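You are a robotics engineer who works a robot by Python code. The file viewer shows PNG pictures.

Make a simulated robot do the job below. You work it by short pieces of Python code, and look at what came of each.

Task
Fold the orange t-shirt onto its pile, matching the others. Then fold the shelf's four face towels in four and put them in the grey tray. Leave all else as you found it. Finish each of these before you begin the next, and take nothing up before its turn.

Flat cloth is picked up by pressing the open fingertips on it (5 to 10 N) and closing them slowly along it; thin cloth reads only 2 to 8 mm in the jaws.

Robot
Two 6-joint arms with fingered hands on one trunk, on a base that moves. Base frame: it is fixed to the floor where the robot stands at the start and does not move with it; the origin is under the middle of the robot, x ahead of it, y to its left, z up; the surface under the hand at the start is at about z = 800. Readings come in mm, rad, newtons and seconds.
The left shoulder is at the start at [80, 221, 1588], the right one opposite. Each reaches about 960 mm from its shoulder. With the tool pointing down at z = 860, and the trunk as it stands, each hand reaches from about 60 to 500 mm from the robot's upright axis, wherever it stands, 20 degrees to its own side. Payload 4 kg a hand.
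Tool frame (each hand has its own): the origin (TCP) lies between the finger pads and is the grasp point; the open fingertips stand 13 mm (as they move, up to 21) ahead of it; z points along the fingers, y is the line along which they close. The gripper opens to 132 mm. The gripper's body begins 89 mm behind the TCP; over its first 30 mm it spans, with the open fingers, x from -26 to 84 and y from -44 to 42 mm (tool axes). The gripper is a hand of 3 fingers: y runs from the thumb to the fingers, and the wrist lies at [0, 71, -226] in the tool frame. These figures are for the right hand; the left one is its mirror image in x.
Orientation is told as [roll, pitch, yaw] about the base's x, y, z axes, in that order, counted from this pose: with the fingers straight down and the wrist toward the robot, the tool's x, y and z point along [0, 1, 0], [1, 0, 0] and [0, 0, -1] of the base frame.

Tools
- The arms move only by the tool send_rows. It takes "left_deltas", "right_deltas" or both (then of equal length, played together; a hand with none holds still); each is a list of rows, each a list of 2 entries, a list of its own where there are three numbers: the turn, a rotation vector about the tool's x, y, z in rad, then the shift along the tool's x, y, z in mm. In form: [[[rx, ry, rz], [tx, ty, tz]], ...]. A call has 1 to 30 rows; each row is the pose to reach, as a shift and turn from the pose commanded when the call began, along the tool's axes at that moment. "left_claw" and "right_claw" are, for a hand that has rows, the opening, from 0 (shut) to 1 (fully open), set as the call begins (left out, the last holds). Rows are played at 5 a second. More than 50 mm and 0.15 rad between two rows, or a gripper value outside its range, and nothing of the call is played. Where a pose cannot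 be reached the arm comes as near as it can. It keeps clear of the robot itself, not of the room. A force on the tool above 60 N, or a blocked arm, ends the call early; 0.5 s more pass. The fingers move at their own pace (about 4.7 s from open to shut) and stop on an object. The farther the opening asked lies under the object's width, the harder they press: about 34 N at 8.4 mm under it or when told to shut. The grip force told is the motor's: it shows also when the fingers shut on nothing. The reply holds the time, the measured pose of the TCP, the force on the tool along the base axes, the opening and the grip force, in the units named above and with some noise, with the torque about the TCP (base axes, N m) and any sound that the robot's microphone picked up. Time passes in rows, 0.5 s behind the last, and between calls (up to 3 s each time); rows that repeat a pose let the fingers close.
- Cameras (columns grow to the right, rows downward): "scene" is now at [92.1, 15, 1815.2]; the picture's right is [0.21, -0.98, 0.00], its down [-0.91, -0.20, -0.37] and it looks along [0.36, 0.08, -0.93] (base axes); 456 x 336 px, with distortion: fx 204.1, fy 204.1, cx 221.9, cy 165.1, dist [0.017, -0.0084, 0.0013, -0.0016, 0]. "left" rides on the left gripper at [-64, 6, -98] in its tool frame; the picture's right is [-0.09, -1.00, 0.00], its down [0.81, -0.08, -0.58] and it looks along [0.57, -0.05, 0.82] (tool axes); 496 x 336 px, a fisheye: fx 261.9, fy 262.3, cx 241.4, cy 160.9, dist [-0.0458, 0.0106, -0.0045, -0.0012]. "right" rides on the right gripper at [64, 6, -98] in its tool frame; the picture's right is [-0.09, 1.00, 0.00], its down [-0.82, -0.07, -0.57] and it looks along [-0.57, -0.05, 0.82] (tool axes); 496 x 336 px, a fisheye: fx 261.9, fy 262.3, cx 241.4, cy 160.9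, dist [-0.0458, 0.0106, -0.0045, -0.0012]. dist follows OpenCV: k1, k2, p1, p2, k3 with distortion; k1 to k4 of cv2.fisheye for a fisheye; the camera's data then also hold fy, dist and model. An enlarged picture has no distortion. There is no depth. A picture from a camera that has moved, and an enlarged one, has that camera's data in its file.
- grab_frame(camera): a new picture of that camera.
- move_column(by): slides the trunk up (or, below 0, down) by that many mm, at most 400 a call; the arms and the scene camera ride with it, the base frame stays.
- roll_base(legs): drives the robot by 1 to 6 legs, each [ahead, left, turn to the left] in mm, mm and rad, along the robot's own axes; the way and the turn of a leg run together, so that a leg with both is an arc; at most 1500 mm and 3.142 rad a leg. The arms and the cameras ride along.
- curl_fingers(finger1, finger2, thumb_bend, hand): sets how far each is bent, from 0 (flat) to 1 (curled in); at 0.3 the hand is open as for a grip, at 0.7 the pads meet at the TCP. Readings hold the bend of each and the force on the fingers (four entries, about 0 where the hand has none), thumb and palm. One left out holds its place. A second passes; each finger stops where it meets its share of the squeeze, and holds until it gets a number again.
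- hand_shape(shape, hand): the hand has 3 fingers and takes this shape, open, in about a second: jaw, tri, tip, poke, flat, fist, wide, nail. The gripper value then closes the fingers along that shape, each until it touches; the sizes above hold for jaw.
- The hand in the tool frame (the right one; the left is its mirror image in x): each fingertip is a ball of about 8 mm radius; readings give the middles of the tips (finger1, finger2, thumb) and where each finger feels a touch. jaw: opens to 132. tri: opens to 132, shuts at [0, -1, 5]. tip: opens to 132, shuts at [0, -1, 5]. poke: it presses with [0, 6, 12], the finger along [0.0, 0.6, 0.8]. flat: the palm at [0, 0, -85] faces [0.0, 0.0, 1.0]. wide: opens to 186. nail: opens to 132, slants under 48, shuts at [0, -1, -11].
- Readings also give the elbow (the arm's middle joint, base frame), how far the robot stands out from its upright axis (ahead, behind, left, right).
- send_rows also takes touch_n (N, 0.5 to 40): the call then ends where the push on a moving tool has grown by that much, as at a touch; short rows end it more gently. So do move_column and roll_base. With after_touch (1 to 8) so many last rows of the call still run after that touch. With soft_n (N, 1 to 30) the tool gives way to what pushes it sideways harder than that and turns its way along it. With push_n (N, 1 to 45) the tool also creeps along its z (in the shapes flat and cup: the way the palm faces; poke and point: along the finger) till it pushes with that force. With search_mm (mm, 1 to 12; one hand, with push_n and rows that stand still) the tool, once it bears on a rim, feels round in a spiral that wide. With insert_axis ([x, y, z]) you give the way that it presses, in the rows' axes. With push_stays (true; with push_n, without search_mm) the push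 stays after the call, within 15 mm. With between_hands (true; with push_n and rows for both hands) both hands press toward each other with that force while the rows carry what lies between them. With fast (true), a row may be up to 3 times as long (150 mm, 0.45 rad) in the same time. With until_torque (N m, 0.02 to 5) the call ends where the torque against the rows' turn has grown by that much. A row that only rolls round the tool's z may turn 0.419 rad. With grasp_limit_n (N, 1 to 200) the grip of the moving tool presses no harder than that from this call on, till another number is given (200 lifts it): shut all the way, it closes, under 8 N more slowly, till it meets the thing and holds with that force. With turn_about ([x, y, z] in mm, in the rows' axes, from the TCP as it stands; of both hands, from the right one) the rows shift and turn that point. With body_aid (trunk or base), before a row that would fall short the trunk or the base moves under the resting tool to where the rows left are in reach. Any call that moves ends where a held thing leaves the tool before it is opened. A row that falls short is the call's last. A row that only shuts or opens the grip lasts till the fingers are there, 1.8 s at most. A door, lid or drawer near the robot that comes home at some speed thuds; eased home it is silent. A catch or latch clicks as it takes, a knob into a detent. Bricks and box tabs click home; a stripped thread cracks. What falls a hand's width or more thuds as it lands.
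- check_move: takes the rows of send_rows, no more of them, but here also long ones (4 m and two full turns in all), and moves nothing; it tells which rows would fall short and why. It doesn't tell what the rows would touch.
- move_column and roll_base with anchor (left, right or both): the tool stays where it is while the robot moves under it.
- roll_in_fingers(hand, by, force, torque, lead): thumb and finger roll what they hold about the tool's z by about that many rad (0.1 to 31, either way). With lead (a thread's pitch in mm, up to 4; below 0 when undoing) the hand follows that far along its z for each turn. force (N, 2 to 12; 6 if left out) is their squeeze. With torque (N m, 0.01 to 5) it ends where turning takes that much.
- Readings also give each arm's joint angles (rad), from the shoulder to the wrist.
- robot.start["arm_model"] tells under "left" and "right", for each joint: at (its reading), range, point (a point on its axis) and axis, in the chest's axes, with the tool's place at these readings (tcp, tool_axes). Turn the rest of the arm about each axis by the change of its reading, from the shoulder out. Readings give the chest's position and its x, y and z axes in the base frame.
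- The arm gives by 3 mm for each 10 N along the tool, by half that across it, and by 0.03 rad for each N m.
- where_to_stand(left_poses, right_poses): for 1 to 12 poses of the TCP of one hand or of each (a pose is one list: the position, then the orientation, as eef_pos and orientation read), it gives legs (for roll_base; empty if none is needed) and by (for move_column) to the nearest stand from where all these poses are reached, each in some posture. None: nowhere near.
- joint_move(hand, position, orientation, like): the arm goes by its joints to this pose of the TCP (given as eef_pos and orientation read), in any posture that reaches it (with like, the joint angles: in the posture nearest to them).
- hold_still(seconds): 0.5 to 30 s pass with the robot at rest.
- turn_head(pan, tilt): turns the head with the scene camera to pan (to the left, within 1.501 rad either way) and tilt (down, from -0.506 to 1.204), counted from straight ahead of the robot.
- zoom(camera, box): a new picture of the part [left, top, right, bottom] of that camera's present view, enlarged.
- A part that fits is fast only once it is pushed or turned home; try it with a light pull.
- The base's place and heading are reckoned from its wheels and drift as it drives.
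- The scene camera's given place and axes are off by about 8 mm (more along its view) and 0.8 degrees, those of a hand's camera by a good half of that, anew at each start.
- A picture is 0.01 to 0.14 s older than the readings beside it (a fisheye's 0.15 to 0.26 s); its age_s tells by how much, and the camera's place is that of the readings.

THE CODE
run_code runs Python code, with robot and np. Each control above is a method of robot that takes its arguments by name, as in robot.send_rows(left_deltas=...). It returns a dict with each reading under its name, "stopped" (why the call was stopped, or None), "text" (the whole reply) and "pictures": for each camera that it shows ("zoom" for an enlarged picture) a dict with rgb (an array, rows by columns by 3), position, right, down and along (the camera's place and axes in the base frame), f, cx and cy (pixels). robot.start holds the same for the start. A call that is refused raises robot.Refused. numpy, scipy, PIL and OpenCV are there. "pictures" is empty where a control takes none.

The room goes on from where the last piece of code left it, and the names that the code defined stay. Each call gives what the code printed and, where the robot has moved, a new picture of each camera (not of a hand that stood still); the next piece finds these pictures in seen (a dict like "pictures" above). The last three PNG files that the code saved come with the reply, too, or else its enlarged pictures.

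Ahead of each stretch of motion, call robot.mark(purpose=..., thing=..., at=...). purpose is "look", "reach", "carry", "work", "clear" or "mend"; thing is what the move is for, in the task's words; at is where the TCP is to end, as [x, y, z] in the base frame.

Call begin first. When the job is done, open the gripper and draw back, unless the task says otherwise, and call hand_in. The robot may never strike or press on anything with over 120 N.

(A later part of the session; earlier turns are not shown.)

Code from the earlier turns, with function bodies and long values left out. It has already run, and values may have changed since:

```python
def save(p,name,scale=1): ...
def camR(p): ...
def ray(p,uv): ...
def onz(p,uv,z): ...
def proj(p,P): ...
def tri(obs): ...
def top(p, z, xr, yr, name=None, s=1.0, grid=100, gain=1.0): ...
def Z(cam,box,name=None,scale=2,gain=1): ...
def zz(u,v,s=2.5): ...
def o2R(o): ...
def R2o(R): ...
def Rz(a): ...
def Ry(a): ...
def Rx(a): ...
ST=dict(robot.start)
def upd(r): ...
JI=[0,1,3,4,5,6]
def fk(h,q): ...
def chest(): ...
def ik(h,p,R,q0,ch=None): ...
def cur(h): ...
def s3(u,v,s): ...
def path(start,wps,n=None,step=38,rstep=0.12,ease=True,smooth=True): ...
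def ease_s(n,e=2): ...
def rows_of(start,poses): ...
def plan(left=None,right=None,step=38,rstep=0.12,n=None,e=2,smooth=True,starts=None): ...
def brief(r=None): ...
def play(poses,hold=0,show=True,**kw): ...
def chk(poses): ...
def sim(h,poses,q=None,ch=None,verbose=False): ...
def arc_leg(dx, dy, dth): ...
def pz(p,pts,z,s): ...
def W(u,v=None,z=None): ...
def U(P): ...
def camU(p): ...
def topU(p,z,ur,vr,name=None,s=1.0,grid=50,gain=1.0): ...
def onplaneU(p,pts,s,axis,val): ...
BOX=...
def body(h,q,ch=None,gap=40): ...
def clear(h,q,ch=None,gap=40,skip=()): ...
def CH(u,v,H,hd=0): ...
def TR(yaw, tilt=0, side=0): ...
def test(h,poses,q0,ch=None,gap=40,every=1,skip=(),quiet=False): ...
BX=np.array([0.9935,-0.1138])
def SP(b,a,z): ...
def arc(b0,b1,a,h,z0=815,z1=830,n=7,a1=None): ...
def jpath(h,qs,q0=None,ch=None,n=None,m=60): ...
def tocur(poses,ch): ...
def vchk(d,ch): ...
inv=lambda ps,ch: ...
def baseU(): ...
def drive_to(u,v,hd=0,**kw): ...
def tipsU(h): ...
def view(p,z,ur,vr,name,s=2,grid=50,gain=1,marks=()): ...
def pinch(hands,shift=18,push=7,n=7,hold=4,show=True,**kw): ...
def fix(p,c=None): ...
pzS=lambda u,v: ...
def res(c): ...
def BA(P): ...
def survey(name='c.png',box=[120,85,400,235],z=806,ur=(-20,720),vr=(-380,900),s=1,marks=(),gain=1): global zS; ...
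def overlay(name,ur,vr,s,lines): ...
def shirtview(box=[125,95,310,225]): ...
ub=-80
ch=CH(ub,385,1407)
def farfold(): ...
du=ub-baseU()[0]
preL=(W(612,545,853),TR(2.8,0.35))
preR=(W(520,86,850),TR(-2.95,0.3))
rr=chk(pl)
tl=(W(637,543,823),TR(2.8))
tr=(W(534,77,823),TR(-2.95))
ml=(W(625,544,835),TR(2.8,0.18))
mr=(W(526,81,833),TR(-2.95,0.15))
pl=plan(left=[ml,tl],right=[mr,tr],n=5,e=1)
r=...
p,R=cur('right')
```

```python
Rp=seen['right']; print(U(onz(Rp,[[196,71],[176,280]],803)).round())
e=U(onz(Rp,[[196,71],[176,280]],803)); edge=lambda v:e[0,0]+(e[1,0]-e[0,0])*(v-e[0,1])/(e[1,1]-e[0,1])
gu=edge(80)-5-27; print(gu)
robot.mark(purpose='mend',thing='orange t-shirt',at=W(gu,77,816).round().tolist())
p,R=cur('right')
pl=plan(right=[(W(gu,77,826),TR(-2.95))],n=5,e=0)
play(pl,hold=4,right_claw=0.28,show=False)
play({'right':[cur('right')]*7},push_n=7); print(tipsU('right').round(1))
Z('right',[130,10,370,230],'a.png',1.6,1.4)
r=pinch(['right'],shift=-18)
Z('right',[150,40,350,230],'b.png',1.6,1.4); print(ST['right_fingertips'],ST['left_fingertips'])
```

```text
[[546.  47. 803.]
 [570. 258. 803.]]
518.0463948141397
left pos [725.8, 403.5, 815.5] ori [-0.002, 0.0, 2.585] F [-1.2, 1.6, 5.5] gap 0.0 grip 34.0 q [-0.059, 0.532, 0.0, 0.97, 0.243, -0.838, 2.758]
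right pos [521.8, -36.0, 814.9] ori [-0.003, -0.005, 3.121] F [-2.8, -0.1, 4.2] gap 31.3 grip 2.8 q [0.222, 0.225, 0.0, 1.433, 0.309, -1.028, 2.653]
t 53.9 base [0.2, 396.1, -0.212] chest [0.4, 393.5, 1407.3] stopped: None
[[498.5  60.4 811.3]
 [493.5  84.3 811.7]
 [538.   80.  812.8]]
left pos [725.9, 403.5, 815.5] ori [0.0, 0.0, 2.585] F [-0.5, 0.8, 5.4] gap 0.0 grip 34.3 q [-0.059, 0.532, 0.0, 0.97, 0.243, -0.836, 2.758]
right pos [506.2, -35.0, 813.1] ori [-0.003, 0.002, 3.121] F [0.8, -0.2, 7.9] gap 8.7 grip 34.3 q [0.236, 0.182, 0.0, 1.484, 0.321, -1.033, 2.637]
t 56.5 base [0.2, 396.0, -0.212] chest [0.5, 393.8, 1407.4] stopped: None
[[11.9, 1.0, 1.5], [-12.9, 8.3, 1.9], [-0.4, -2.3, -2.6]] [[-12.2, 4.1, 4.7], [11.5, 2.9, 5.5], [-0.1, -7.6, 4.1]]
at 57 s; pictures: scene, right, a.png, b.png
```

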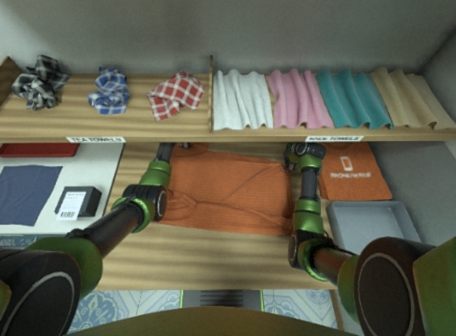

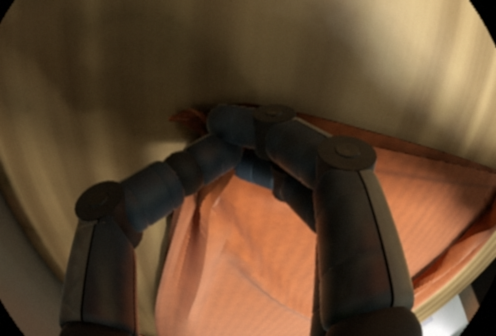

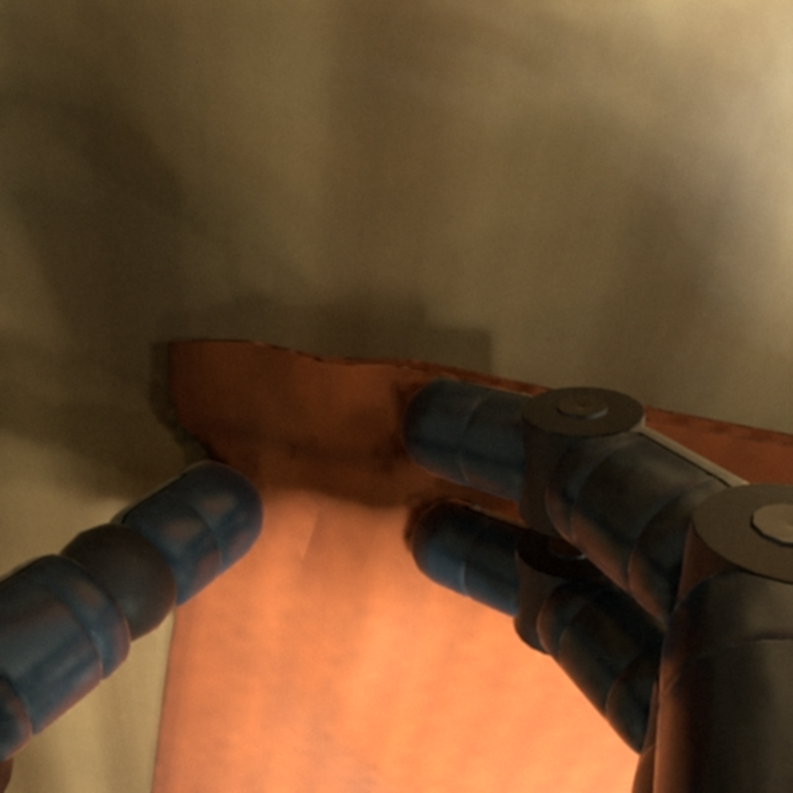

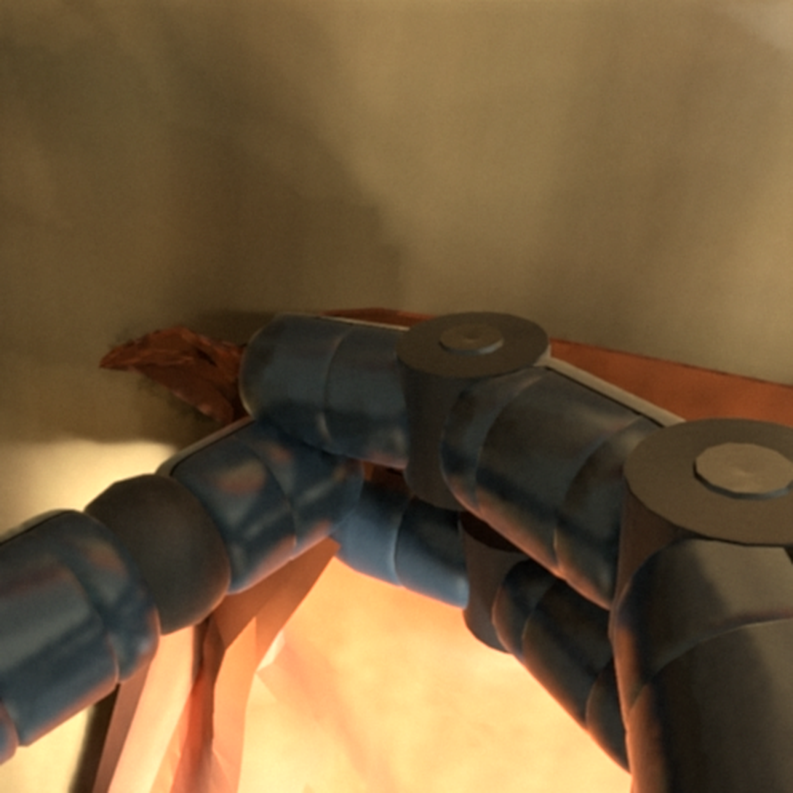

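```python
bL,aL_=BA(cur('left')[0]); bR,aR_=BA(cur('right')[0]); print(bL,aL_,bR,aR_)
FL=[(p,TR(y,t)) for p,y,t in zip(arc(bL,280-bL+6,aL_,85,816,830,n=9),np.linspace(2.8,2.85,9),(0,0.2,0.45,0.58,0.58,0.52,0.45,0.4,0.35))]
FR=[(p,TR(-2.95,t)) for p,t in zip(arc(bR,280-bR+2,aR_,45,814,824,n=9),(0,0.12,0.25,0.34,0.38,0.4,0.4,0.38,0.35))]
pl=plan(left=FL[1:4],right=FR[1:4],n=8,e=1)
test('left',pl['left'],ST['left_joint angles'],quiet=True,gap=0); test('right',pl['right'],ST['right_joint angles'],quiet=True,gap=0)
robot.mark(purpose='work',thing='orange t-shirt',at=FL[-1][0].round().tolist())
play(pl); print(ST['right_fingertips'],ST['left_fingertips'])
```

```text
262.84954185569416 509.29810869916594 196.63422766454337 23.330914596948887
left max err 0.0 worst (14, 'wrist', 'shelf') max jump 0.15
right max err 0.0 worst (18, 'wrist', 'shelf') max jump 0.05
left pos [655.4, 427.7, 897.1] ori [-0.206, 0.543, 2.545] F [-0.1, 1.7, -0.6] gap 0.0 grip 33.7 q [-0.07, -0.017, 0.0, 1.754, 0.297, -0.501, 2.648]
right pos [472.4, -23.9, 856.0] ori [0.068, 0.33, 3.124] F [-2.8, -0.1, -0.1] gap 6.2 grip 34.1 q [0.291, -0.098, 0.0, 1.827, 0.515, -0.808, 2.463]
t 59.8 base [0.2, 396.0, -0.212] chest [0.8, 393.5, 1407.3] stopped: None
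[[13.1, -0.3, 0.2], [-12.9, 8.3, 1.9], [-0.4, -2.3, -2.6]] [[-12.2, 4.1, 4.7], [11.5, 2.9, 5.5], [-0.1, -7.6, 4.1]]
at 60 s; pictures: scene, right, left
```

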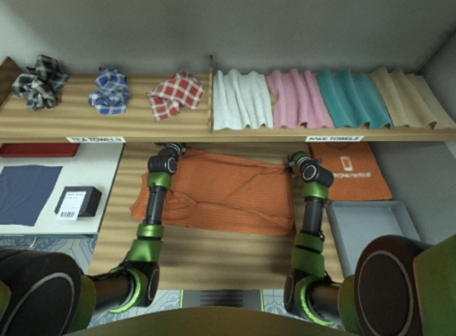

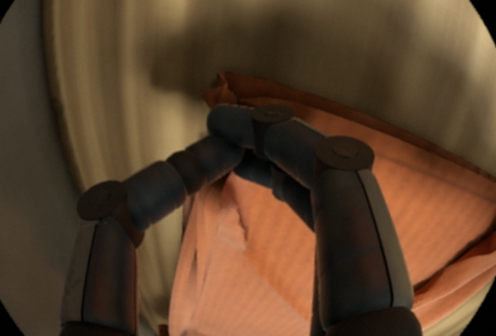

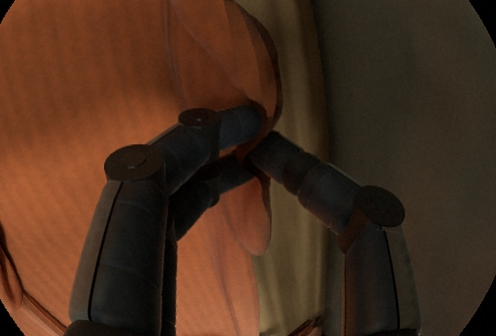

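```python
FR2=[(p+W(*(BX*6*i/4),0),R) for i,(p,R) in enumerate(FR[4:])]
pl=plan(left=FL[4:],right=FR2,n=11,e=2)
play(pl)
def shirtview(box=[110,130,330,270]):
    survey('c.png',box,808,(100,640),(0,870),1.4); overlay('c.png',(100,640),(0,870),1.4,[(SP(b,-20,0),SP(b,720,0)) for b in(-137,0,137)])
shirtview()
```

```text
left pos [498.3, 481.5, 830.2] ori [-0.108, 0.337, 2.613] F [0.1, 1.4, -0.1] gap 0.0 grip 33.9 q [-0.035, -0.356, 0.0, 1.969, 0.286, -0.597, 2.691]
right pos [406.4, -1.0, 824.2] ori [0.072, 0.347, 3.135] F [-2.8, -0.3, 0.2] gap 6.2 grip 33.9 q [0.344, -0.283, 0.0, 1.894, 0.656, -0.73, 2.285]
t 63.2 base [0.2, 396.1, -0.212] chest [-0.6, 394.0, 1407.3] stopped: None
at 64 s; pictures: scene, right, left, c.png
```

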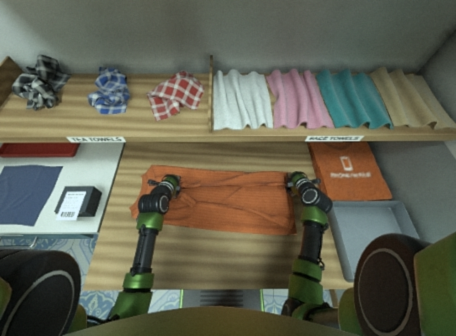

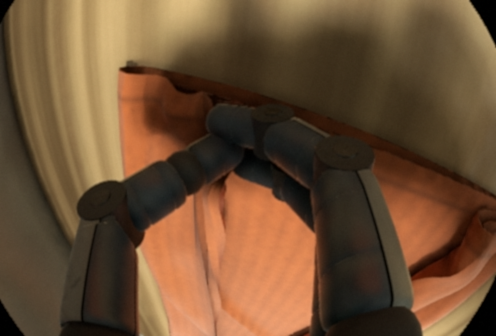

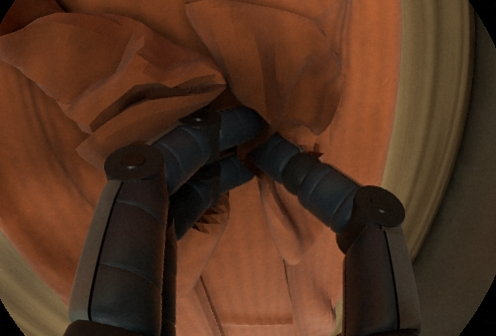

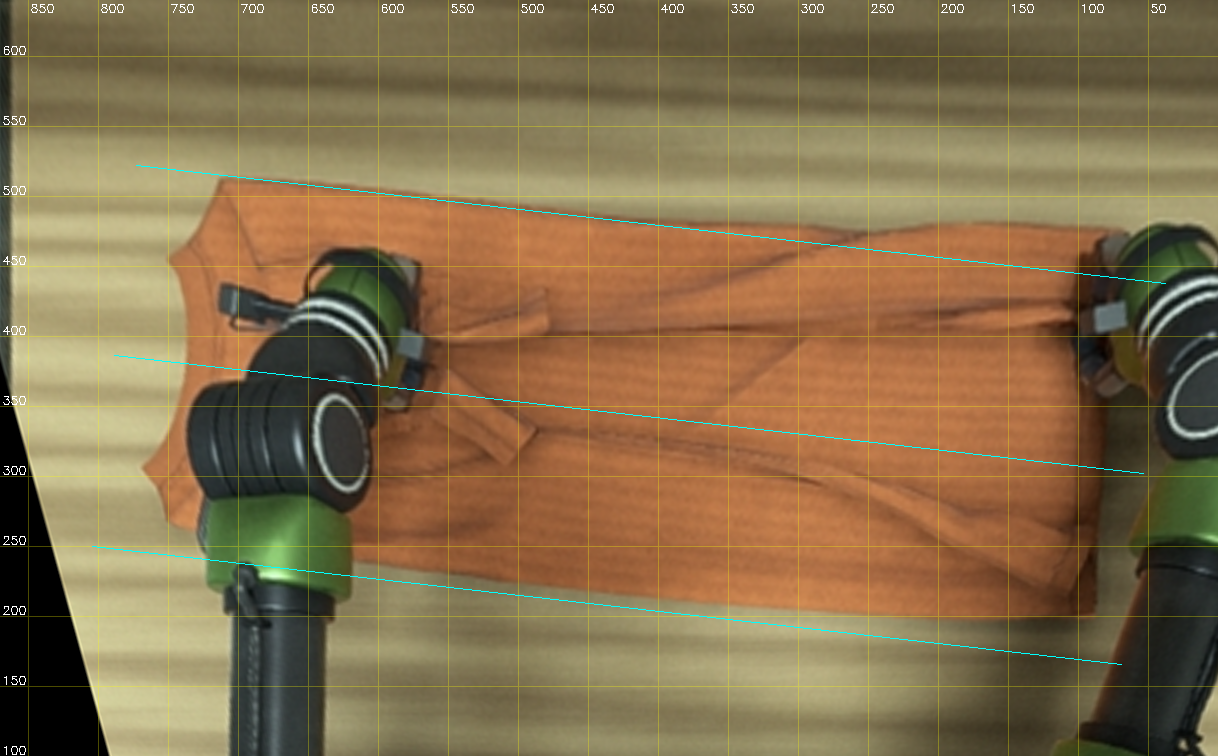

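```python
robot.mark(purpose='clear',thing='orange t-shirt',at=(cur('left')[0]+[0,0,50]).round().tolist())
ps={}
for h,du in(('left',[-2,-5,-8,-12,-16,-22,-30,-36,-40]),('right',[-2,-5,-9,-13,-18,-24,-32,-40,-45])):
    p,R=cur(h); ps[h]=[(p+W(d,0,dz),R) for d,dz in zip(du,[1,3,5,8,12,20,34,48,56])]
play(ps,left_claw=0.34,right_claw=0.34); shirtview()
Z('right',[60,0,496,336],'a.png',1.8,1.2); Z('left',[0,0,440,336],'b.png',1.8,1.5);
```

```text
left pos [459.6, 489.6, 885.7] ori [-0.108, 0.339, 2.613] F [0.3, 2.3, -0.8] gap 45.3 grip 0.0 q [-0.044, -0.468, 0.0, 2.203, 0.234, -0.714, 2.756]
right pos [362.2, 8.7, 880.3] ori [0.072, 0.347, 3.135] F [-2.1, -0.2, -0.1] gap 45.3 grip 0.1 q [0.407, -0.4, 0.0, 2.142, 0.635, -0.873, 2.325]
t 66.2 base [0.2, 396.1, -0.212] chest [-1.0, 394.2, 1407.3] stopped: None
at 67 s; pictures: scene, right, left, c.png, a.png, b.png
```

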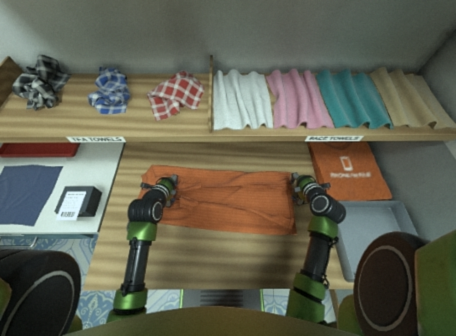

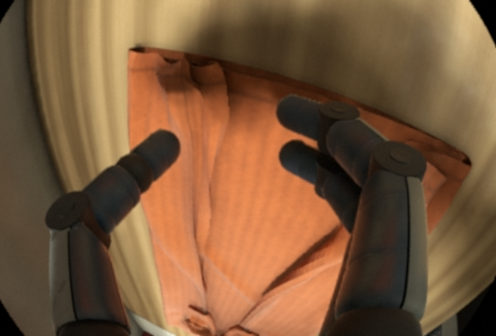

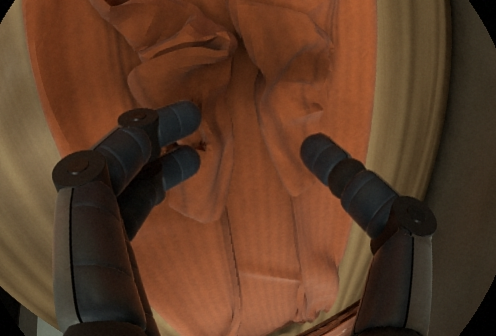

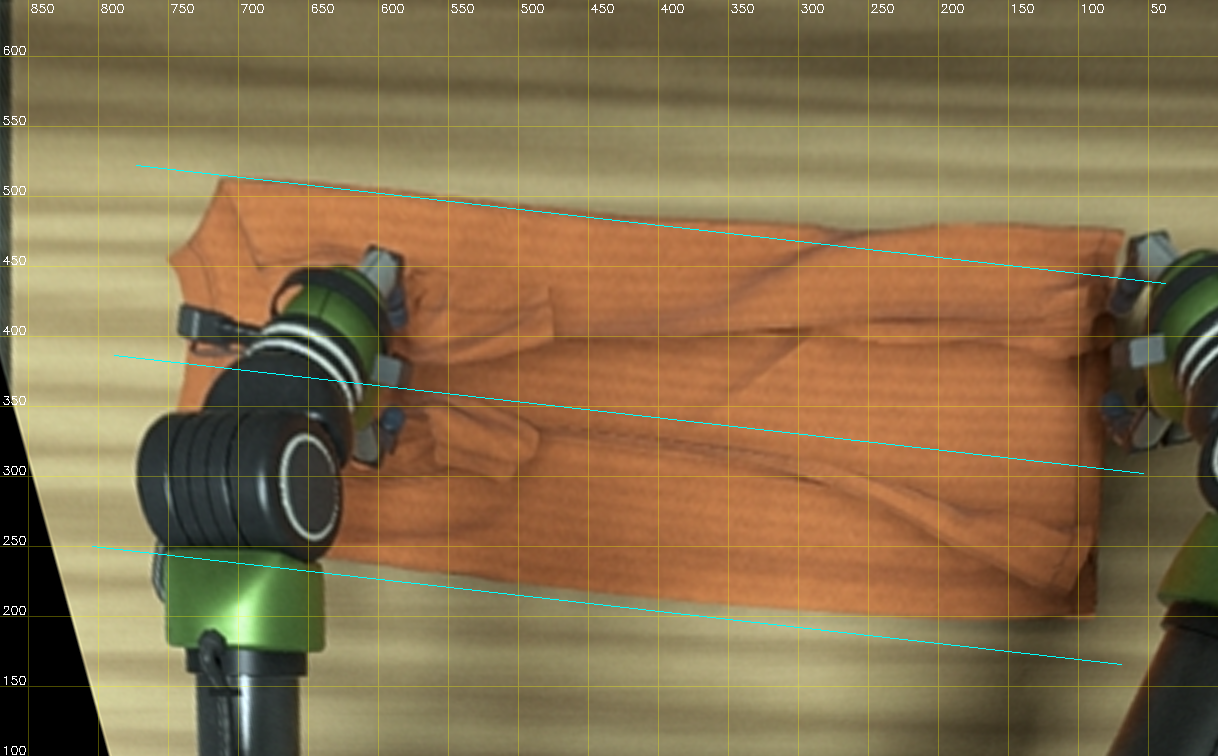

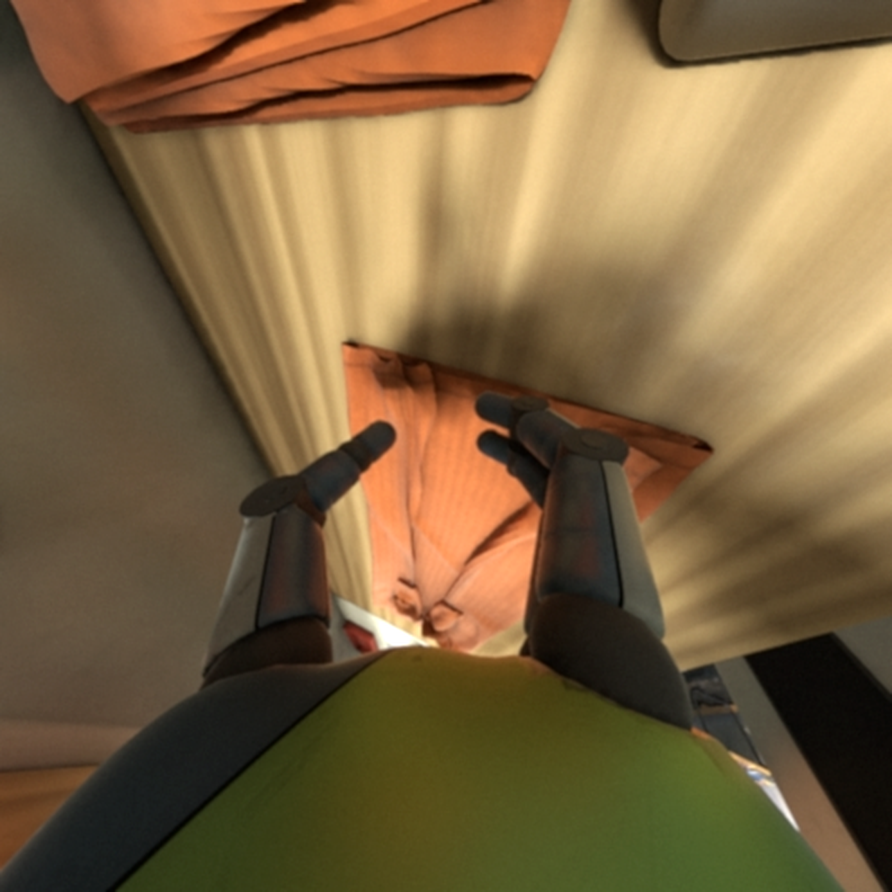

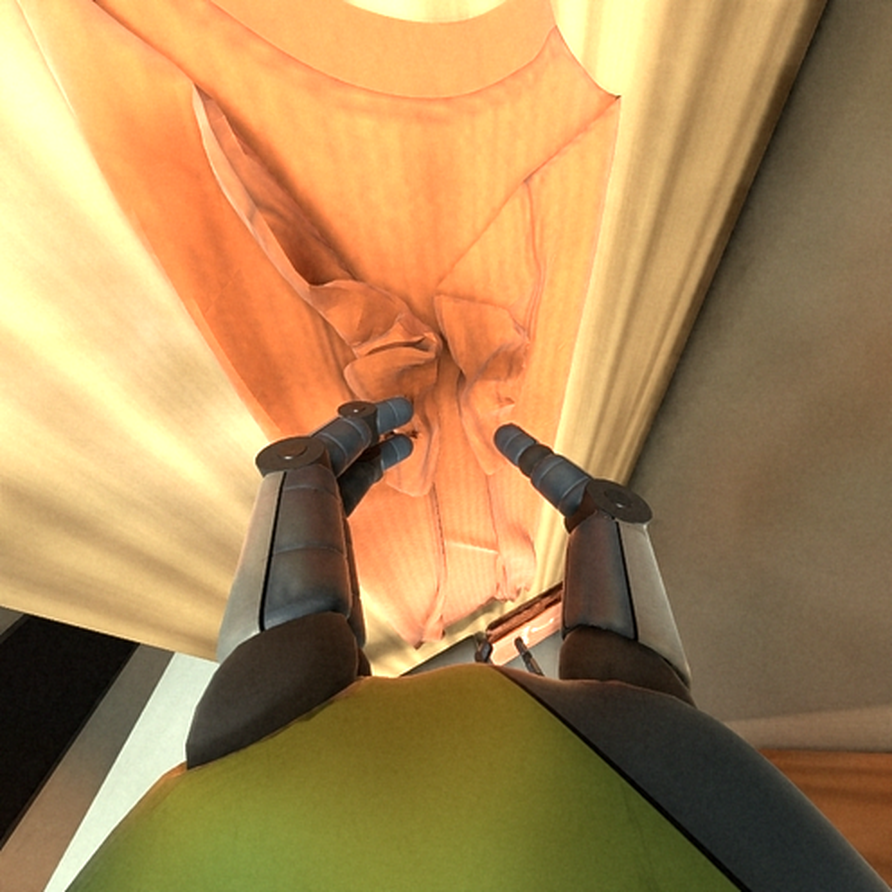

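```python
def pair(qL,qR,ch=None,gap=40):
    A=body('left',qL,ch,gap);B=body('right',qR,ch,gap); best=(1e9,)
    for n,x,r in A:
        for m,y,s in B:
            d=np.linalg.norm(x-y)-r-s
            if d<best[0]: best=(round(d),n,m)
    return best
def test2(d,qs=None,ch=None,gap=40,every=1,skip=(),quiet=False):
    q={h:np.array(ST[h+'_joint angles'] if qs is None else qs[h],float) for h in('left','right')}
    n=len(next(iter(d.values()))); worst={'left':(1e9,),'right':(1e9,),'pair':(1e9,)}; em=0; jm=0
    for i in range(n):
        line=''
        for h in('left','right'):
            if h in d:
                q2,e=ik(h,*d[h][i],q[h],ch); em=max(em,e)
                if i: jm=max(jm,np.abs(q2-q[h]).max())
                q[h]=q2; c=clear(h,q[h],ch,gap,skip); worst[h]=min(worst[h],c,key=lambda x:x[0])
                line+=f" {h[0]} {U(d[h][i][0]).round().astype(int)} {q[h][JI].round(2)} e{e:.0f} {c}"
        pr=pair(q['left'],q['right'],ch,gap); worst['pair']=min(worst['pair'],pr,key=lambda x:x[0])
        if not quiet and (i%every==0 or i==n-1): print(line,pr)
    print('max err',round(em,1),'jump',round(jm,2),worst)
    return q
np.set_printoptions(linewidth=220,suppress=True)
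ch1=CH(-130,280,1407); ch2=CH(-130,600,1407)
YL=1.50; YR=-1.64
d1={'left':[(W(385,128,875),TR(YL,0.45)),(W(447,107,816),TR(YL)),(W(447,128,816),TR(YL)),(W(440,150,865),TR(YL,0.3)),(W(430,200,915),TR(YL,0.55)),(W(430,260,945),TR(YL,0.65))],
    'right':[(W(225,135,875),TR(YR,0.1)),(W(232,122,816),TR(YR)),(W(232,143,816),TR(YR)),(W(226,165,865),TR(YR,0.1)),(W(216,215,915),TR(YR,0.2)),(W(216,275,945),TR(YR,0.2))]}
q=test2(d1,{'left':[-0.5,0.4,0,1.2,0.7,-1.3,1.8],'right':[0,-0.4,0,2,0.7,-1.5,1.4]},ch1)
vchk(d1,ch1)
d2={'left':[(W(430,580,945),TR(YL,0.65)),(W(455,640,920),TR(YL,0.55)),(W(478,680,870),TR(YL,0.3)),(W(485,690,828),TR(YL,0.0))],
    'right':[(W(216,595,945),TR(YR,0.2)),(W(242,662,920),TR(YR,0.2)),(W(266,708,870),TR(YR,0.1)),(W(274,720,828),TR(YR,0.0))]}
q=test2(d2,q,ch2); vchk(d2,ch2);
```

```text
l [385 128 875] [-0.72  0.21  1.57  0.34 -1.06  2.  ] e0 (54, 'wrist', 'shelf') r [225 135 875] [-0.03 -0.34  2.19  0.69 -1.65  1.76] e0 (147, 'fing', 'tray') (-12, 'flange', 'cam')
 l [447 107 816] [-0.57  0.7   0.68  0.69 -1.11  1.84] e0 (18, 'wrist', 'shelf') r [232 122 816] [ 0.02 -0.27  1.97  0.7  -1.64  1.69] e0 (90, 'flange', 'table') (86, 'flange', 'cam')
 l [447 128 816] [-0.54  0.64  0.78  0.68 -1.16  1.84] e0 (18, 'wrist', 'shelf') r [232 143 816] [-0.05 -0.27  1.97  0.69 -1.59  1.75] e0 (90, 'flange', 'table') (86, 'flange', 'cam')
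 l [440 150 865] [-0.57  0.36  1.35  0.5  -1.17  1.9 ] e0 (-1, 'flange', 'shelf') r [226 165 865] [-0.15 -0.33  2.16  0.66 -1.56  1.83] e0 (138, 'flange', 'table') (59, 'flange', 'cam')
 l [430 200 915] [-0.56  0.16  1.72  0.4  -1.15  1.83] e0 (21, 'wrist', 'shelf') r [216 215 915] [-0.38 -0.36  2.31  0.55 -1.46  2.02] e0 (146, 'cam', 'shelf') (30, 'flange', 'cam')
 l [430 260 945] [-0.45  0.05  1.9   0.44 -1.18  1.71] e0 (33, 'flange', 'shelf') r [216 275 945] [-0.59 -0.25  2.32  0.44 -1.47  2.25] e0 (130, 'cam', 'shelf') (15, 'flange', 'cam')
max err 0.0 jump 0.89 {'left': (-1, 'flange', 'shelf'), 'right': (90, 'flange', 'table'), 'pair': (-12, 'flange', 'cam')}
right hand would fall short: row 1, 2 (row 1: the arm would meet the robot's body; short by 148.0 mm and 1.117 rad; another posture of the arm reaches the last pose; with body_aid the robot looks for a place from which the rows are in reach)
 l [430 580 945] [-0.45  0.05  1.9   0.44 -1.18  1.71] e0 (33, 'flange', 'shelf') r [216 595 945] [-0.59 -0.25  2.32  0.44 -1.47  2.25] e0 (130, 'cam', 'shelf') (15, 'flange', 'cam')
 l [455 640 920] [-0.27  0.09  1.81  0.57 -1.3   1.59] e0 (5, 'wrist', 'shelf') r [242 662 920] [-0.72 -0.1   2.11  0.37 -1.37  2.33] e0 (122, 'cam', 'shelf') (8, 'fore', 'flange')
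 l [478 680 870] [-0.15  0.25  1.52  0.66 -1.45  1.57] e0 (-27, 'wrist', 'shelf') r [266 708 870] [-0.73  0.03  1.82  0.43 -1.29  2.33] e0 (96, 'wrist', 'shelf') (11, 'fore', 'flange')
 l [485 690 828] [-0.11  0.47  1.1   0.7  -1.55  1.6 ] e0 (5, 'wrist', 'shelf') r [274 720 828] [-0.7   0.1   1.62  0.51 -1.24  2.3 ] e0 (92, 'wrist', 'shelf') (19, 'elb', 'flange')
max err 0.0 jump 0.42 {'left': (-27, 'wrist', 'shelf'), 'right': (92, 'wrist', 'shelf'), 'pair': (8, 'fore', 'flange')}
right hand would fall short: row 1, 2, 3, 4 (row 1: the arm would meet the robot's body; short by 306.0 mm and 1.274 rad; another posture of the arm reaches the last pose; with body_aid the robot looks for a place from which the rows are in reach)
at 67 s; pictures: scene
```

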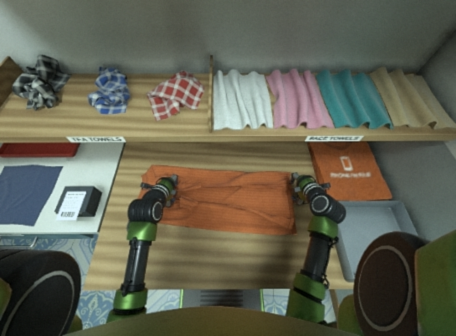

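```python
ch1=CH(-130,280,1407); ch2=CH(-225,620,1407)
preL=(W(410,125,862),TR(YL,0.35)); preR=(W(215,135,862),TR(YR,0.2))
b=baseU(); off=W(b[0]+130,b[1]-280,0)
pl=plan(left=[(preL[0]+off+W(-50,130,25),TR(2.2,0.45)),(preL[0]+off,preL[1])],right=[(preR[0]+off+W(15,-30,20),TR(-2.2,0.25)),(preR[0]+off,preR[1])],step=45,rstep=0.14)
print(len(pl['left'])); q0=test2(pl,every=2,gap=45); chk(pl)
d1={'left':[preL,(W(440,108,816),TR(YL)),(W(440,129,816),TR(YL)),(W(432,150,858),TR(YL,0.33)),(W(420,200,900),TR(YL,0.55)),(W(415,260,925),TR(YL,0.6))],
    'right':[preR,(W(234,122,816),TR(YR)),(W(234,143,816),TR(YR)),(W(228,165,858),TR(YR,0.25)),(W(218,215,900),TR(YR,0.42)),(W(213,275,925),TR(YR,0.47))]}
q=test2(d1,q0,ch1)
d2={'left':[(W(415,600,925),TR(YL,0.6)),(W(445,650,905),TR(YL,0.6)),(W(470,682,865),TR(YL,0.5)),(W(476,692,828),TR(YL,0.35))],
    'right':[(W(213,615,925),TR(YR,0.47)),(W(243,672,905),TR(YR,0.47)),(W(268,708,865),TR(YR,0.4)),(W(274,720,828),TR(YR,0.3))]}
q=test2(d2,q,ch2)
inv=lambda ps,ch:[(ch[0]+ch[1]@chest()[1].T@(p-chest()[0]),ch[1]@chest()[1].T@R) for p,R in ps]
def vchk2(parts):
    d={'left':[],'right':[]}
    for dd,ch in parts:
        for h in d: d[h]+= tocur(dd[h],ch) if ch is not None else list(dd[h])
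    r=robot.check_move(**{h+'_deltas':rows_of(cur(h),ps) for h,ps in d.items()})
    print('\n'.join(l[:260] for l in r['text'].split('\n') if 'fingertips' not in l)); return r
vchk2([({h:pl[h][3::4] for h in pl},None),(d1,ch1),(d2,ch2)]);
```

```text
13
 l [349 561 886] [-0.1  -0.45  2.19  0.2  -0.71  2.78] e0 (108, 'flange', 'shelf') r [346  95 881] [ 0.38 -0.41  2.15  0.63 -0.88  2.31] e0 (111, 'cam', 'tray') (288, 'upper', 'upper')
 l [369 487 887] [-0.34 -0.35  2.12  0.05 -0.72  2.86] e0 (99, 'flange', 'shelf') r [320 138 881] [ 0.28 -0.48  2.21  0.65 -0.94  2.21] e0 (125, 'flange', 'shelf') (262, 'flange', 'flange')
 l [391 409 887] [-0.52 -0.22  2.01  0.03 -0.76  2.76] e0 (86, 'flange', 'shelf') r [294 180 882] [ 0.15 -0.53  2.26  0.64 -1.02  2.11] e0 (139, 'flange', 'shelf') (154, 'flange', 'flange')
 l [411 346 887] [-0.6  -0.08  1.89  0.13 -0.82  2.55] e0 (65, 'wrist', 'shelf') r [277 209 882] [ 0.05 -0.53  2.28  0.63 -1.13  2.02] e0 (143, 'cam', 'shelf') (86, 'flange', 'fing')
 l [430 293 880] [-0.64  0.08  1.72  0.27 -0.94  2.31] e0 (31, 'wrist', 'shelf') r [268 227 878] [ 0.   -0.5   2.27  0.66 -1.28  1.88] e0 (144, 'cam', 'shelf') (62, 'flange', 'cam')
 l [448 249 869] [-0.65  0.23  1.52  0.39 -1.05  2.07] e0 (10, 'flange', 'shelf') r [262 240 868] [-0.03 -0.46  2.23  0.68 -1.42  1.74] e0 (140, 'flange', 'table') (40, 'flange', 'cam')
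 l [456 232 862] [-0.66  0.31  1.41  0.43 -1.1   1.96] e0 (4, 'flange', 'shelf') r [261 242 862] [-0.04 -0.44  2.21  0.69 -1.5   1.65] e0 (134, 'flange', 'table') (43, 'flange', 'cam')
max err 0.0 jump 0.13 {'left': (4, 'flange', 'shelf'), 'right': (111, 'cam', 'tray'), 'pair': (40, 'flange', 'cam')}
right hand would fall short: row 1, 2, 3, 4, 5, 6, 7, 8, 9, 10, 11, 12, 13 (row 1: the arm would meet the robot's body; short by 5.0 mm and 0.017 rad; another posture of the arm reaches the last pose; with body_aid the robot looks for a place from which the rows are in reach)
left fingertips at the last pose, as now bent (base frame): [[516.0, 155.0, 863.0], [495.0, 162.0, 855.0], [488.0, 98.0, 859.0]]
right fingertips at the last pose, as now bent (base frame): [[310.0, 149.0, 859.0], [288.0, 154.0, 854.0], [316.0, 211.0, 858.0]]
 l [410 125 862] [-0.66  0.31  1.41  0.43 -1.1   1.96] e0 (29, 'flange', 'shelf') r [215 135 862] [-0.03 -0.44  2.21  0.69 -1.51  1.65] e0 (134, 'flange', 'table') (43, 'flange', 'cam')
 l [440 108 816] [-0.57  0.66  0.74  0.68 -1.12  1.86] e0 (18, 'wrist', 'shelf') r [234 122 816] [ 0.02 -0.27  1.97  0.7  -1.64  1.69] e0 (90, 'flange', 'table') (77, 'flange', 'cam')
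 l [440 129 816] [-0.54  0.61  0.83  0.67 -1.17  1.86] e0 (18, 'wrist', 'shelf') r [234 143 816] [-0.05 -0.27  1.97  0.69 -1.59  1.75] e0 (90, 'flange', 'table') (77, 'flange', 'cam')
 l [432 150 858] [-0.59  0.33  1.38  0.48 -1.13  1.89] e0 (13, 'flange', 'shelf') r [228 165 858] [-0.17 -0.43  2.18  0.65 -1.38  1.71] e0 (128, 'flange', 'table') (58, 'flange', 'cam')
 l [420 200 900] [-0.57  0.13  1.71  0.4  -1.11  1.82] e0 (37, 'wrist', 'shelf') r [218 215 900] [-0.46 -0.5   2.31  0.48 -1.13  1.9 ] e0 (164, 'flange', 'table') (41, 'flange', 'cam')
 l [415 260 925] [-0.46  0.03  1.89  0.45 -1.18  1.73] e0 (45, 'wrist', 'shelf') r [213 275 925] [-0.75 -0.42  2.32  0.24 -1.09  2.19] e0 (166, 'cam', 'shelf') (37, 'flange', 'cam')
max err 0.0 jump 0.67 {'left': (13, 'flange', 'shelf'), 'right': (90, 'flange', 'table'), 'pair': (37, 'flange', 'cam')}
 l [415 600 925] [-0.37  0.26  1.6   0.52 -1.17  1.61] e0 (47, 'flange', 'shelf') r [213 615 925] [-0.52 -0.2   2.15  0.4  -1.2   1.99] e0 (166, 'cam', 'shelf') (31, 'fore', 'flange')
 l [445 650 905] [-0.25  0.28  1.5   0.61 -1.17  1.47] e0 (33, 'flange', 'shelf') r [243 672 905] [-0.62 -0.07  1.96  0.34 -1.12  2.06] e0 (150, 'cam', 'shelf') (16, 'fore', 'flange')
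 l [470 682 865] [-0.17  0.39  1.26  0.67 -1.19  1.38] e0 (8, 'wrist', 'shelf') r [268 708 865] [-0.64  0.06  1.73  0.37 -1.06  2.07] e0 (130, 'flange', 'table') (23, 'fore', 'flange')
 l [476 692 828] [-0.14  0.51  1.    0.7  -1.21  1.36] e0 (17, 'wrist', 'shelf') r [274 720 828] [-0.62  0.13  1.55  0.44 -1.04  2.06] e0 (97, 'flange', 'table') (29, 'elb', 'wrist')
max err 0.0 jump 0.27 {'left': (8, 'wrist', 'shelf'), 'right': (97, 'flange', 'table'), 'pair': (16, 'fore', 'flange')}
right hand would fall short: row 1, 2, 3, 4, 5 (row 1: the arm would meet the robot's body; short by 82.0 mm and 0.332 rad; another posture of the arm reaches the last pose; with body_aid the robot looks for a place from which the rows are in reach)
at 67 s; pictures: scene
```

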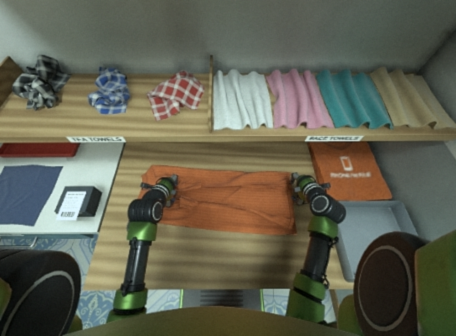

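```python
ch2=CH(-215,690,1407)
preL=(W(400,125,858),TR(YL,0.42)); preR=(W(215,135,858),TR(YR,0.2))
pl=plan(left=[(preL[0]+off+W(-45,140,25),TR(2.2,0.45)),(preL[0]+off,preL[1])],right=[(W(350,175,880),TR(-2.6,0.25)),(W(300,232,872),TR(-2.0,0.2)),(preR[0]+off,preR[1])],step=45,rstep=0.14)
print(len(pl['left'])); q0=test2(pl,quiet=True,gap=45); rr=chk(pl)
d1['left'][0]=preL; d1['right'][0]=preR
d2={'left':[(W(415,645,920),TR(YL,0.6)),(W(445,668,895),TR(YL,0.62)),(W(470,686,858),TR(YL,0.55)),(W(476,692,828),TR(YL,0.4))],
    'right':[(W(213,665,920),TR(YR,0.47)),(W(243,692,895),TR(YR,0.47)),(W(268,712,858),TR(YR,0.4)),(W(274,720,828),TR(YR,0.3))]}
q=test2(d1,q0,ch1,quiet=True); q=test2(d2,q,ch2)
vchk2([({h:pl[h][1::3] for h in pl},None),(d1,ch1),(d2,ch2)]);
```

```text
12
max err 0.0 jump 0.14 {'left': (22, 'flange', 'shelf'), 'right': (96, 'flange', 'shelf'), 'pair': (11, 'flange', 'cam')}
every row is in reach
left fingertips at the last pose, as now bent (base frame): [[506.0, 157.0, 860.0], [485.0, 164.0, 851.0], [478.0, 100.0, 855.0]]
right fingertips at the last pose, as now bent (base frame): [[310.0, 149.0, 855.0], [288.0, 154.0, 850.0], [316.0, 211.0, 854.0]]
max err 0.0 jump 0.72 {'left': (13, 'flange', 'shelf'), 'right': (90, 'flange', 'table'), 'pair': (24, 'flange', 'cam')}
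 l [415 645 920] [-0.42  0.25  1.59  0.49 -1.13  1.66] e0 (49, 'wrist', 'shelf') r [213 665 920] [-0.48 -0.26  2.19  0.43 -1.2   1.94] e0 (168, 'cam', 'shelf') (34, 'fore', 'flange')
 l [445 668 895] [-0.36  0.29  1.46  0.55 -1.07  1.53] e0 (42, 'flange', 'shelf') r [243 692 895] [-0.51 -0.17  2.03  0.42 -1.13  1.94] e0 (156, 'flange', 'table') (28, 'fore', 'flange')
 l [470 686 858] [-0.3   0.38  1.25  0.62 -1.05  1.44] e0 (26, 'wrist', 'shelf') r [268 712 858] [-0.51 -0.06  1.84  0.46 -1.1   1.93] e0 (123, 'flange', 'table') (33, 'fore', 'flange')
 l [476 692 828] [-0.27  0.49  1.02  0.67 -1.09  1.44] e0 (22, 'wrist', 'shelf') r [274 720 828] [-0.49  0.01  1.7   0.51 -1.12  1.94] e0 (97, 'flange', 'table') (48, 'fore', 'flange')
max err 0.0 jump 0.23 {'left': (22, 'wrist', 'shelf'), 'right': (97, 'flange', 'table'), 'pair': (28, 'fore', 'flange')}
every row is in reach
at 67 s; pictures: scene
```

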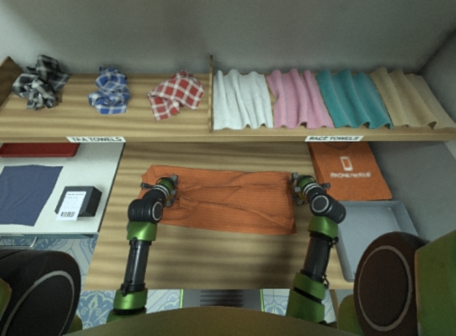

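```python
preL=(W(405,125,858),TR(YL,0.40)); preR=(W(212,135,858),TR(YR,0.22))
pl=plan(left=[(preL[0]+off+W(-35,150,22),TR(2.2,0.42)),(preL[0]+off,preL[1])],right=[(W(342,178,880),TR(-2.6,0.27)),(W(283,232,872),TR(-2.0,0.25)),(preR[0]+off,preR[1])],step=45,rstep=0.14)
q0=test2(pl,quiet=True,gap=45); rr=chk(pl)
if 'every row' in rr['text']:
    robot.mark(purpose='reach',thing='orange t-shirt',at=W(440,108,816).round().tolist())
    r=play(pl,show=False); print(r['stopped'])
    if not r['stopped']:
        drive_to(-130,280,baseU()[2]); brief()
        Lp=robot.grab_frame(camera='left')['pictures']['left']; Rp=robot.grab_frame(camera='right')['pictures']['right']
        view(Lp,806,(300,540),(10,250),'a.png',3,20,gain=1.2,marks=tipsU('left'))
        view(Rp,806,(130,370),(10,250),'b.png',3,20,gain=1.0,marks=tipsU('right'))
```

```text
max err 0.0 jump 0.12 {'left': (16, 'flange', 'shelf'), 'right': (106, 'flange', 'shelf'), 'pair': (34, 'flange', 'cam')}
right hand would fall short: row 2, 3, 4, 5, 6, 7, 8, 9, 10, 11, 12 (row 2: the arm would meet the robot's body; short by 26.0 mm and 0.087 rad; another posture of the arm reaches the last pose; with body_aid the robot looks for a place from which the rows are in reach)
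left fingertips at the last pose, as now bent (base frame): [[511.0, 156.0, 860.0], [490.0, 163.0, 851.0], [483.0, 99.0, 855.0]]
right fingertips at the last pose, as now bent (base frame): [[308.0, 149.0, 855.0], [285.0, 155.0, 850.0], [313.0, 211.0, 854.0]]
at 67 s; pictures: scene
```

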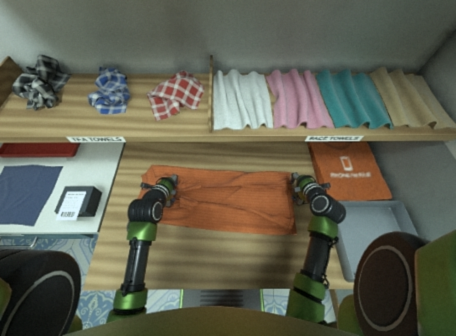

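```python
pl=plan(left=[(preL[0]+off+W(-35,150,22),TR(2.2,0.42)),(preL[0]+off,preL[1])],right=[(W(353,172,880),TR(-2.6,0.24)),(W(292,234,872),TR(-2.0,0.22)),(preR[0]+off,preR[1])],step=45,rstep=0.14)
q0=test2(pl,quiet=True,gap=45); rr=chk(pl)
if 'every row' in rr['text']:
    robot.mark(purpose='reach',thing='orange t-shirt',at=W(440,108,816).round().tolist())
    r=play(pl,show=False); print(r['stopped'])
    if not r['stopped']:
        drive_to(-130,280,baseU()[2]); brief()
        Lp=robot.grab_frame(camera='left')['pictures']['left']; Rp=robot.grab_frame(camera='right')['pictures']['right']
        view(Lp,806,(300,540),(10,250),'a.png',3,20,gain=1.2,marks=tipsU('left'))
        view(Rp,806,(130,370),(10,250),'b.png',3,20,gain=1.0,marks=tipsU('right'))
```

```text
max err 0.0 jump 0.12 {'left': (16, 'flange', 'shelf'), 'right': (93, 'flange', 'shelf'), 'pair': (28, 'flange', 'cam')}
every row is in reach
left fingertips at the last pose, as now bent (base frame): [[511.0, 156.0, 860.0], [490.0, 163.0, 851.0], [483.0, 99.0, 855.0]]
right fingertips at the last pose, as now bent (base frame): [[308.0, 149.0, 855.0], [285.0, 155.0, 850.0], [313.0, 211.0, 854.0]]
None
base now [-129.73   279.559    0.002] stopped None
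left pos [423.2, 35.8, 858.6] ori [-0.398, -0.023, 1.293] F [0.7, 1.5, -0.6] gap 45.3 grip 0.0 q [-0.682, 0.269, 0.0, 1.449, 0.396, -1.052, 1.963]
right pos [236.5, 87.4, 857.9] ori [0.218, 0.016, -1.859] F [-0.5, 1.0, -0.3] gap 45.1 grip 0.1 q [-0.037, -0.466, 0.0, 2.211, 0.689, -1.466, 1.625]
t 71.8 base [-67.1, 300.8, -0.213] chest [-67.0, 300.5, 1407.3] stopped: None
at 72 s; pictures: scene, right, left, a.png, b.png
```

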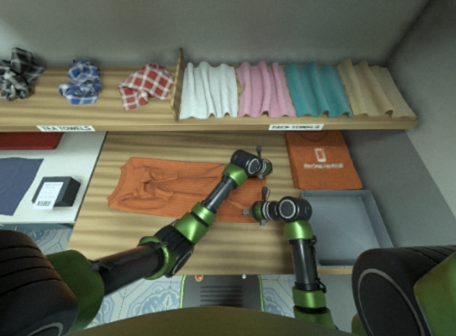

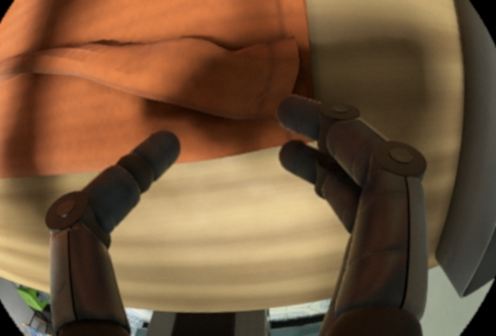

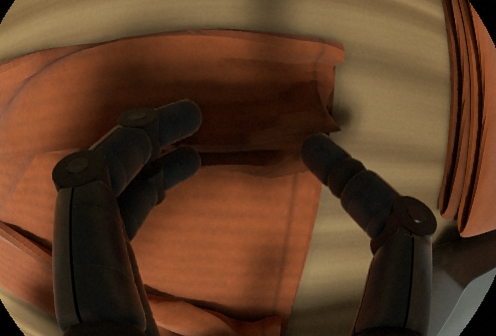

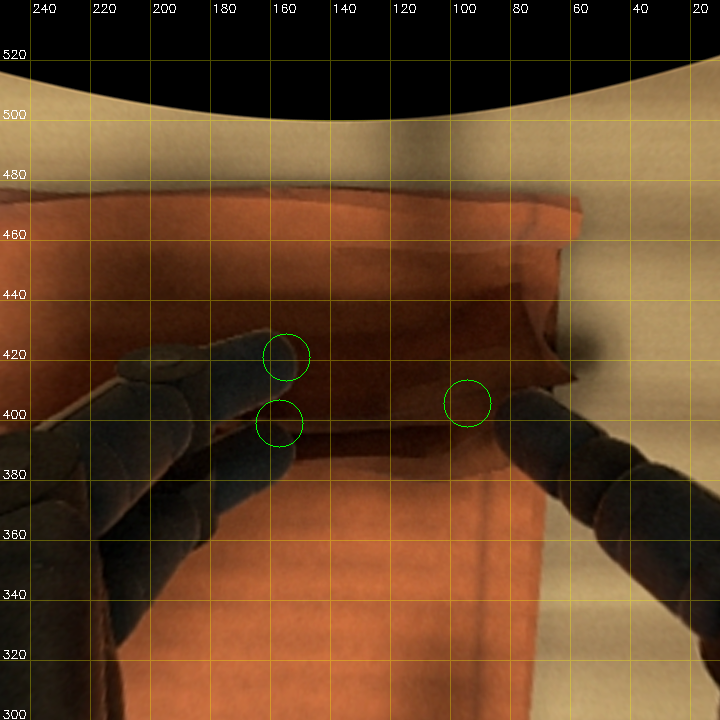

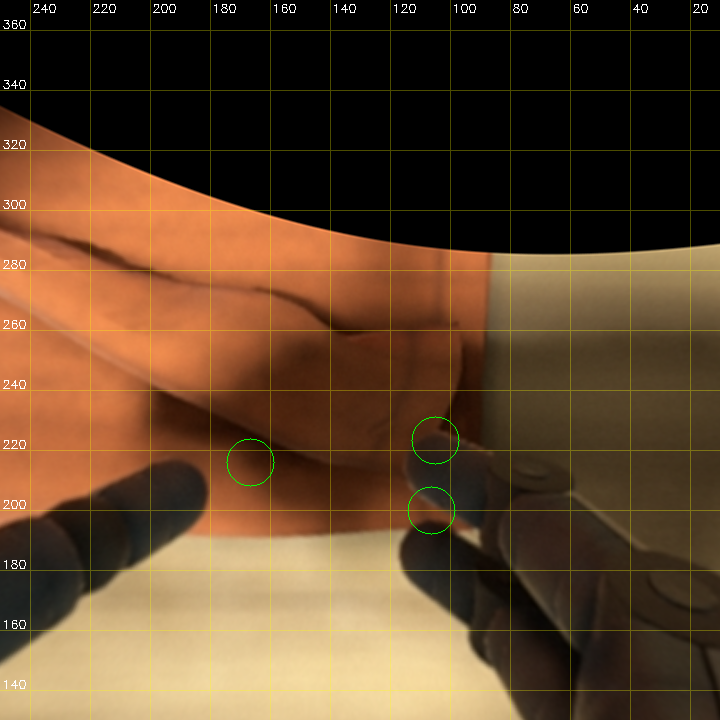

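```python
YL=1.50; YR=-1.60
pl=plan(left=[(W(428,112,840),TR(YL,0.2)),(W(443,103,827),TR(YL))],right=[(W(219,132,842),TR(YR,0.1)),(W(224,130,829),TR(YR))],n=5,e=1)
test2(pl,quiet=True,gap=45)
r=play(pl,show=False); print(r['stopped'])
if not r['stopped']:
    r=play({h:[cur(h)]*8 for h in('left','right')},push_n=8)
    print(tipsU('left').round(1),tipsU('right').round(1))
    robot.mark(purpose='work',thing='orange t-shirt',at=W(443,124,816).round().tolist())
    r=pinch(['left','right'],shift={'left':-21,'right':21},push=8,n=8,hold=4)
    print(ST['right_fingertips'],ST['left_fingertips'])
    Z('right',[130,20,370,240],'a.png',1.6,1.2); Z('left',[130,20,370,240],'b.png',1.6,1.6);
```

```text
max err 0.0 jump 0.19 {'left': (3, 'wrist', 'shelf'), 'right': (103, 'flange', 'table'), 'pair': (44, 'flange', 'cam')}
None
left pos [454.8, 5.0, 817.2] ori [-0.004, -0.003, 1.288] F [0.6, 1.4, 8.1] gap 45.5 grip 0.1 q [-0.579, 0.682, 0.0, 0.712, 0.672, -1.107, 1.862]
right pos [246.7, 79.7, 818.7] ori [0.004, -0.007, -1.815] F [-1.0, 0.9, 8.7] gap 45.8 grip 0.0 q [-0.014, -0.291, 0.0, 1.995, 0.693, -1.642, 1.684]
t 76.2 base [-67.1, 300.8, -0.213] chest [-68.5, 300.4, 1407.4] stopped: None
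[[457.2 131.3 812.1]
 [433.5 132.5 812.3]
 [441.1  70.7 812.9]] [[235.2  99.8 813.9]
 [211.4 100.1 814.3]
 [224.5 162.8 814.3]]
left pos [460.8, 24.8, 816.0] ori [-0.005, 0.002, 1.288] F [-1.3, 1.5, 7.9] gap 6.9 grip 34.2 q [-0.548, 0.632, 0.0, 0.799, 0.672, -1.152, 1.859]
right pos [252.4, 100.0, 818.8] ori [0.002, -0.002, -1.815] F [1.1, 0.7, 5.1] gap 7.6 grip 33.9 q [-0.086, -0.284, 0.0, 1.99, 0.691, -1.599, 1.742]
t 79.2 base [-67.1, 300.9, -0.213] chest [-68.2, 300.2, 1407.4] stopped: None
[[12.0, 19.1, 2.7], [-12.5, 12.6, 6.1], [0.5, -0.8, 1.6]] [[-12.4, 7.5, 4.8], [11.7, 15.2, 1.9], [0.2, -2.8, 1.3]]
at 79 s; pictures: scene, right, left, a.png, b.png
```

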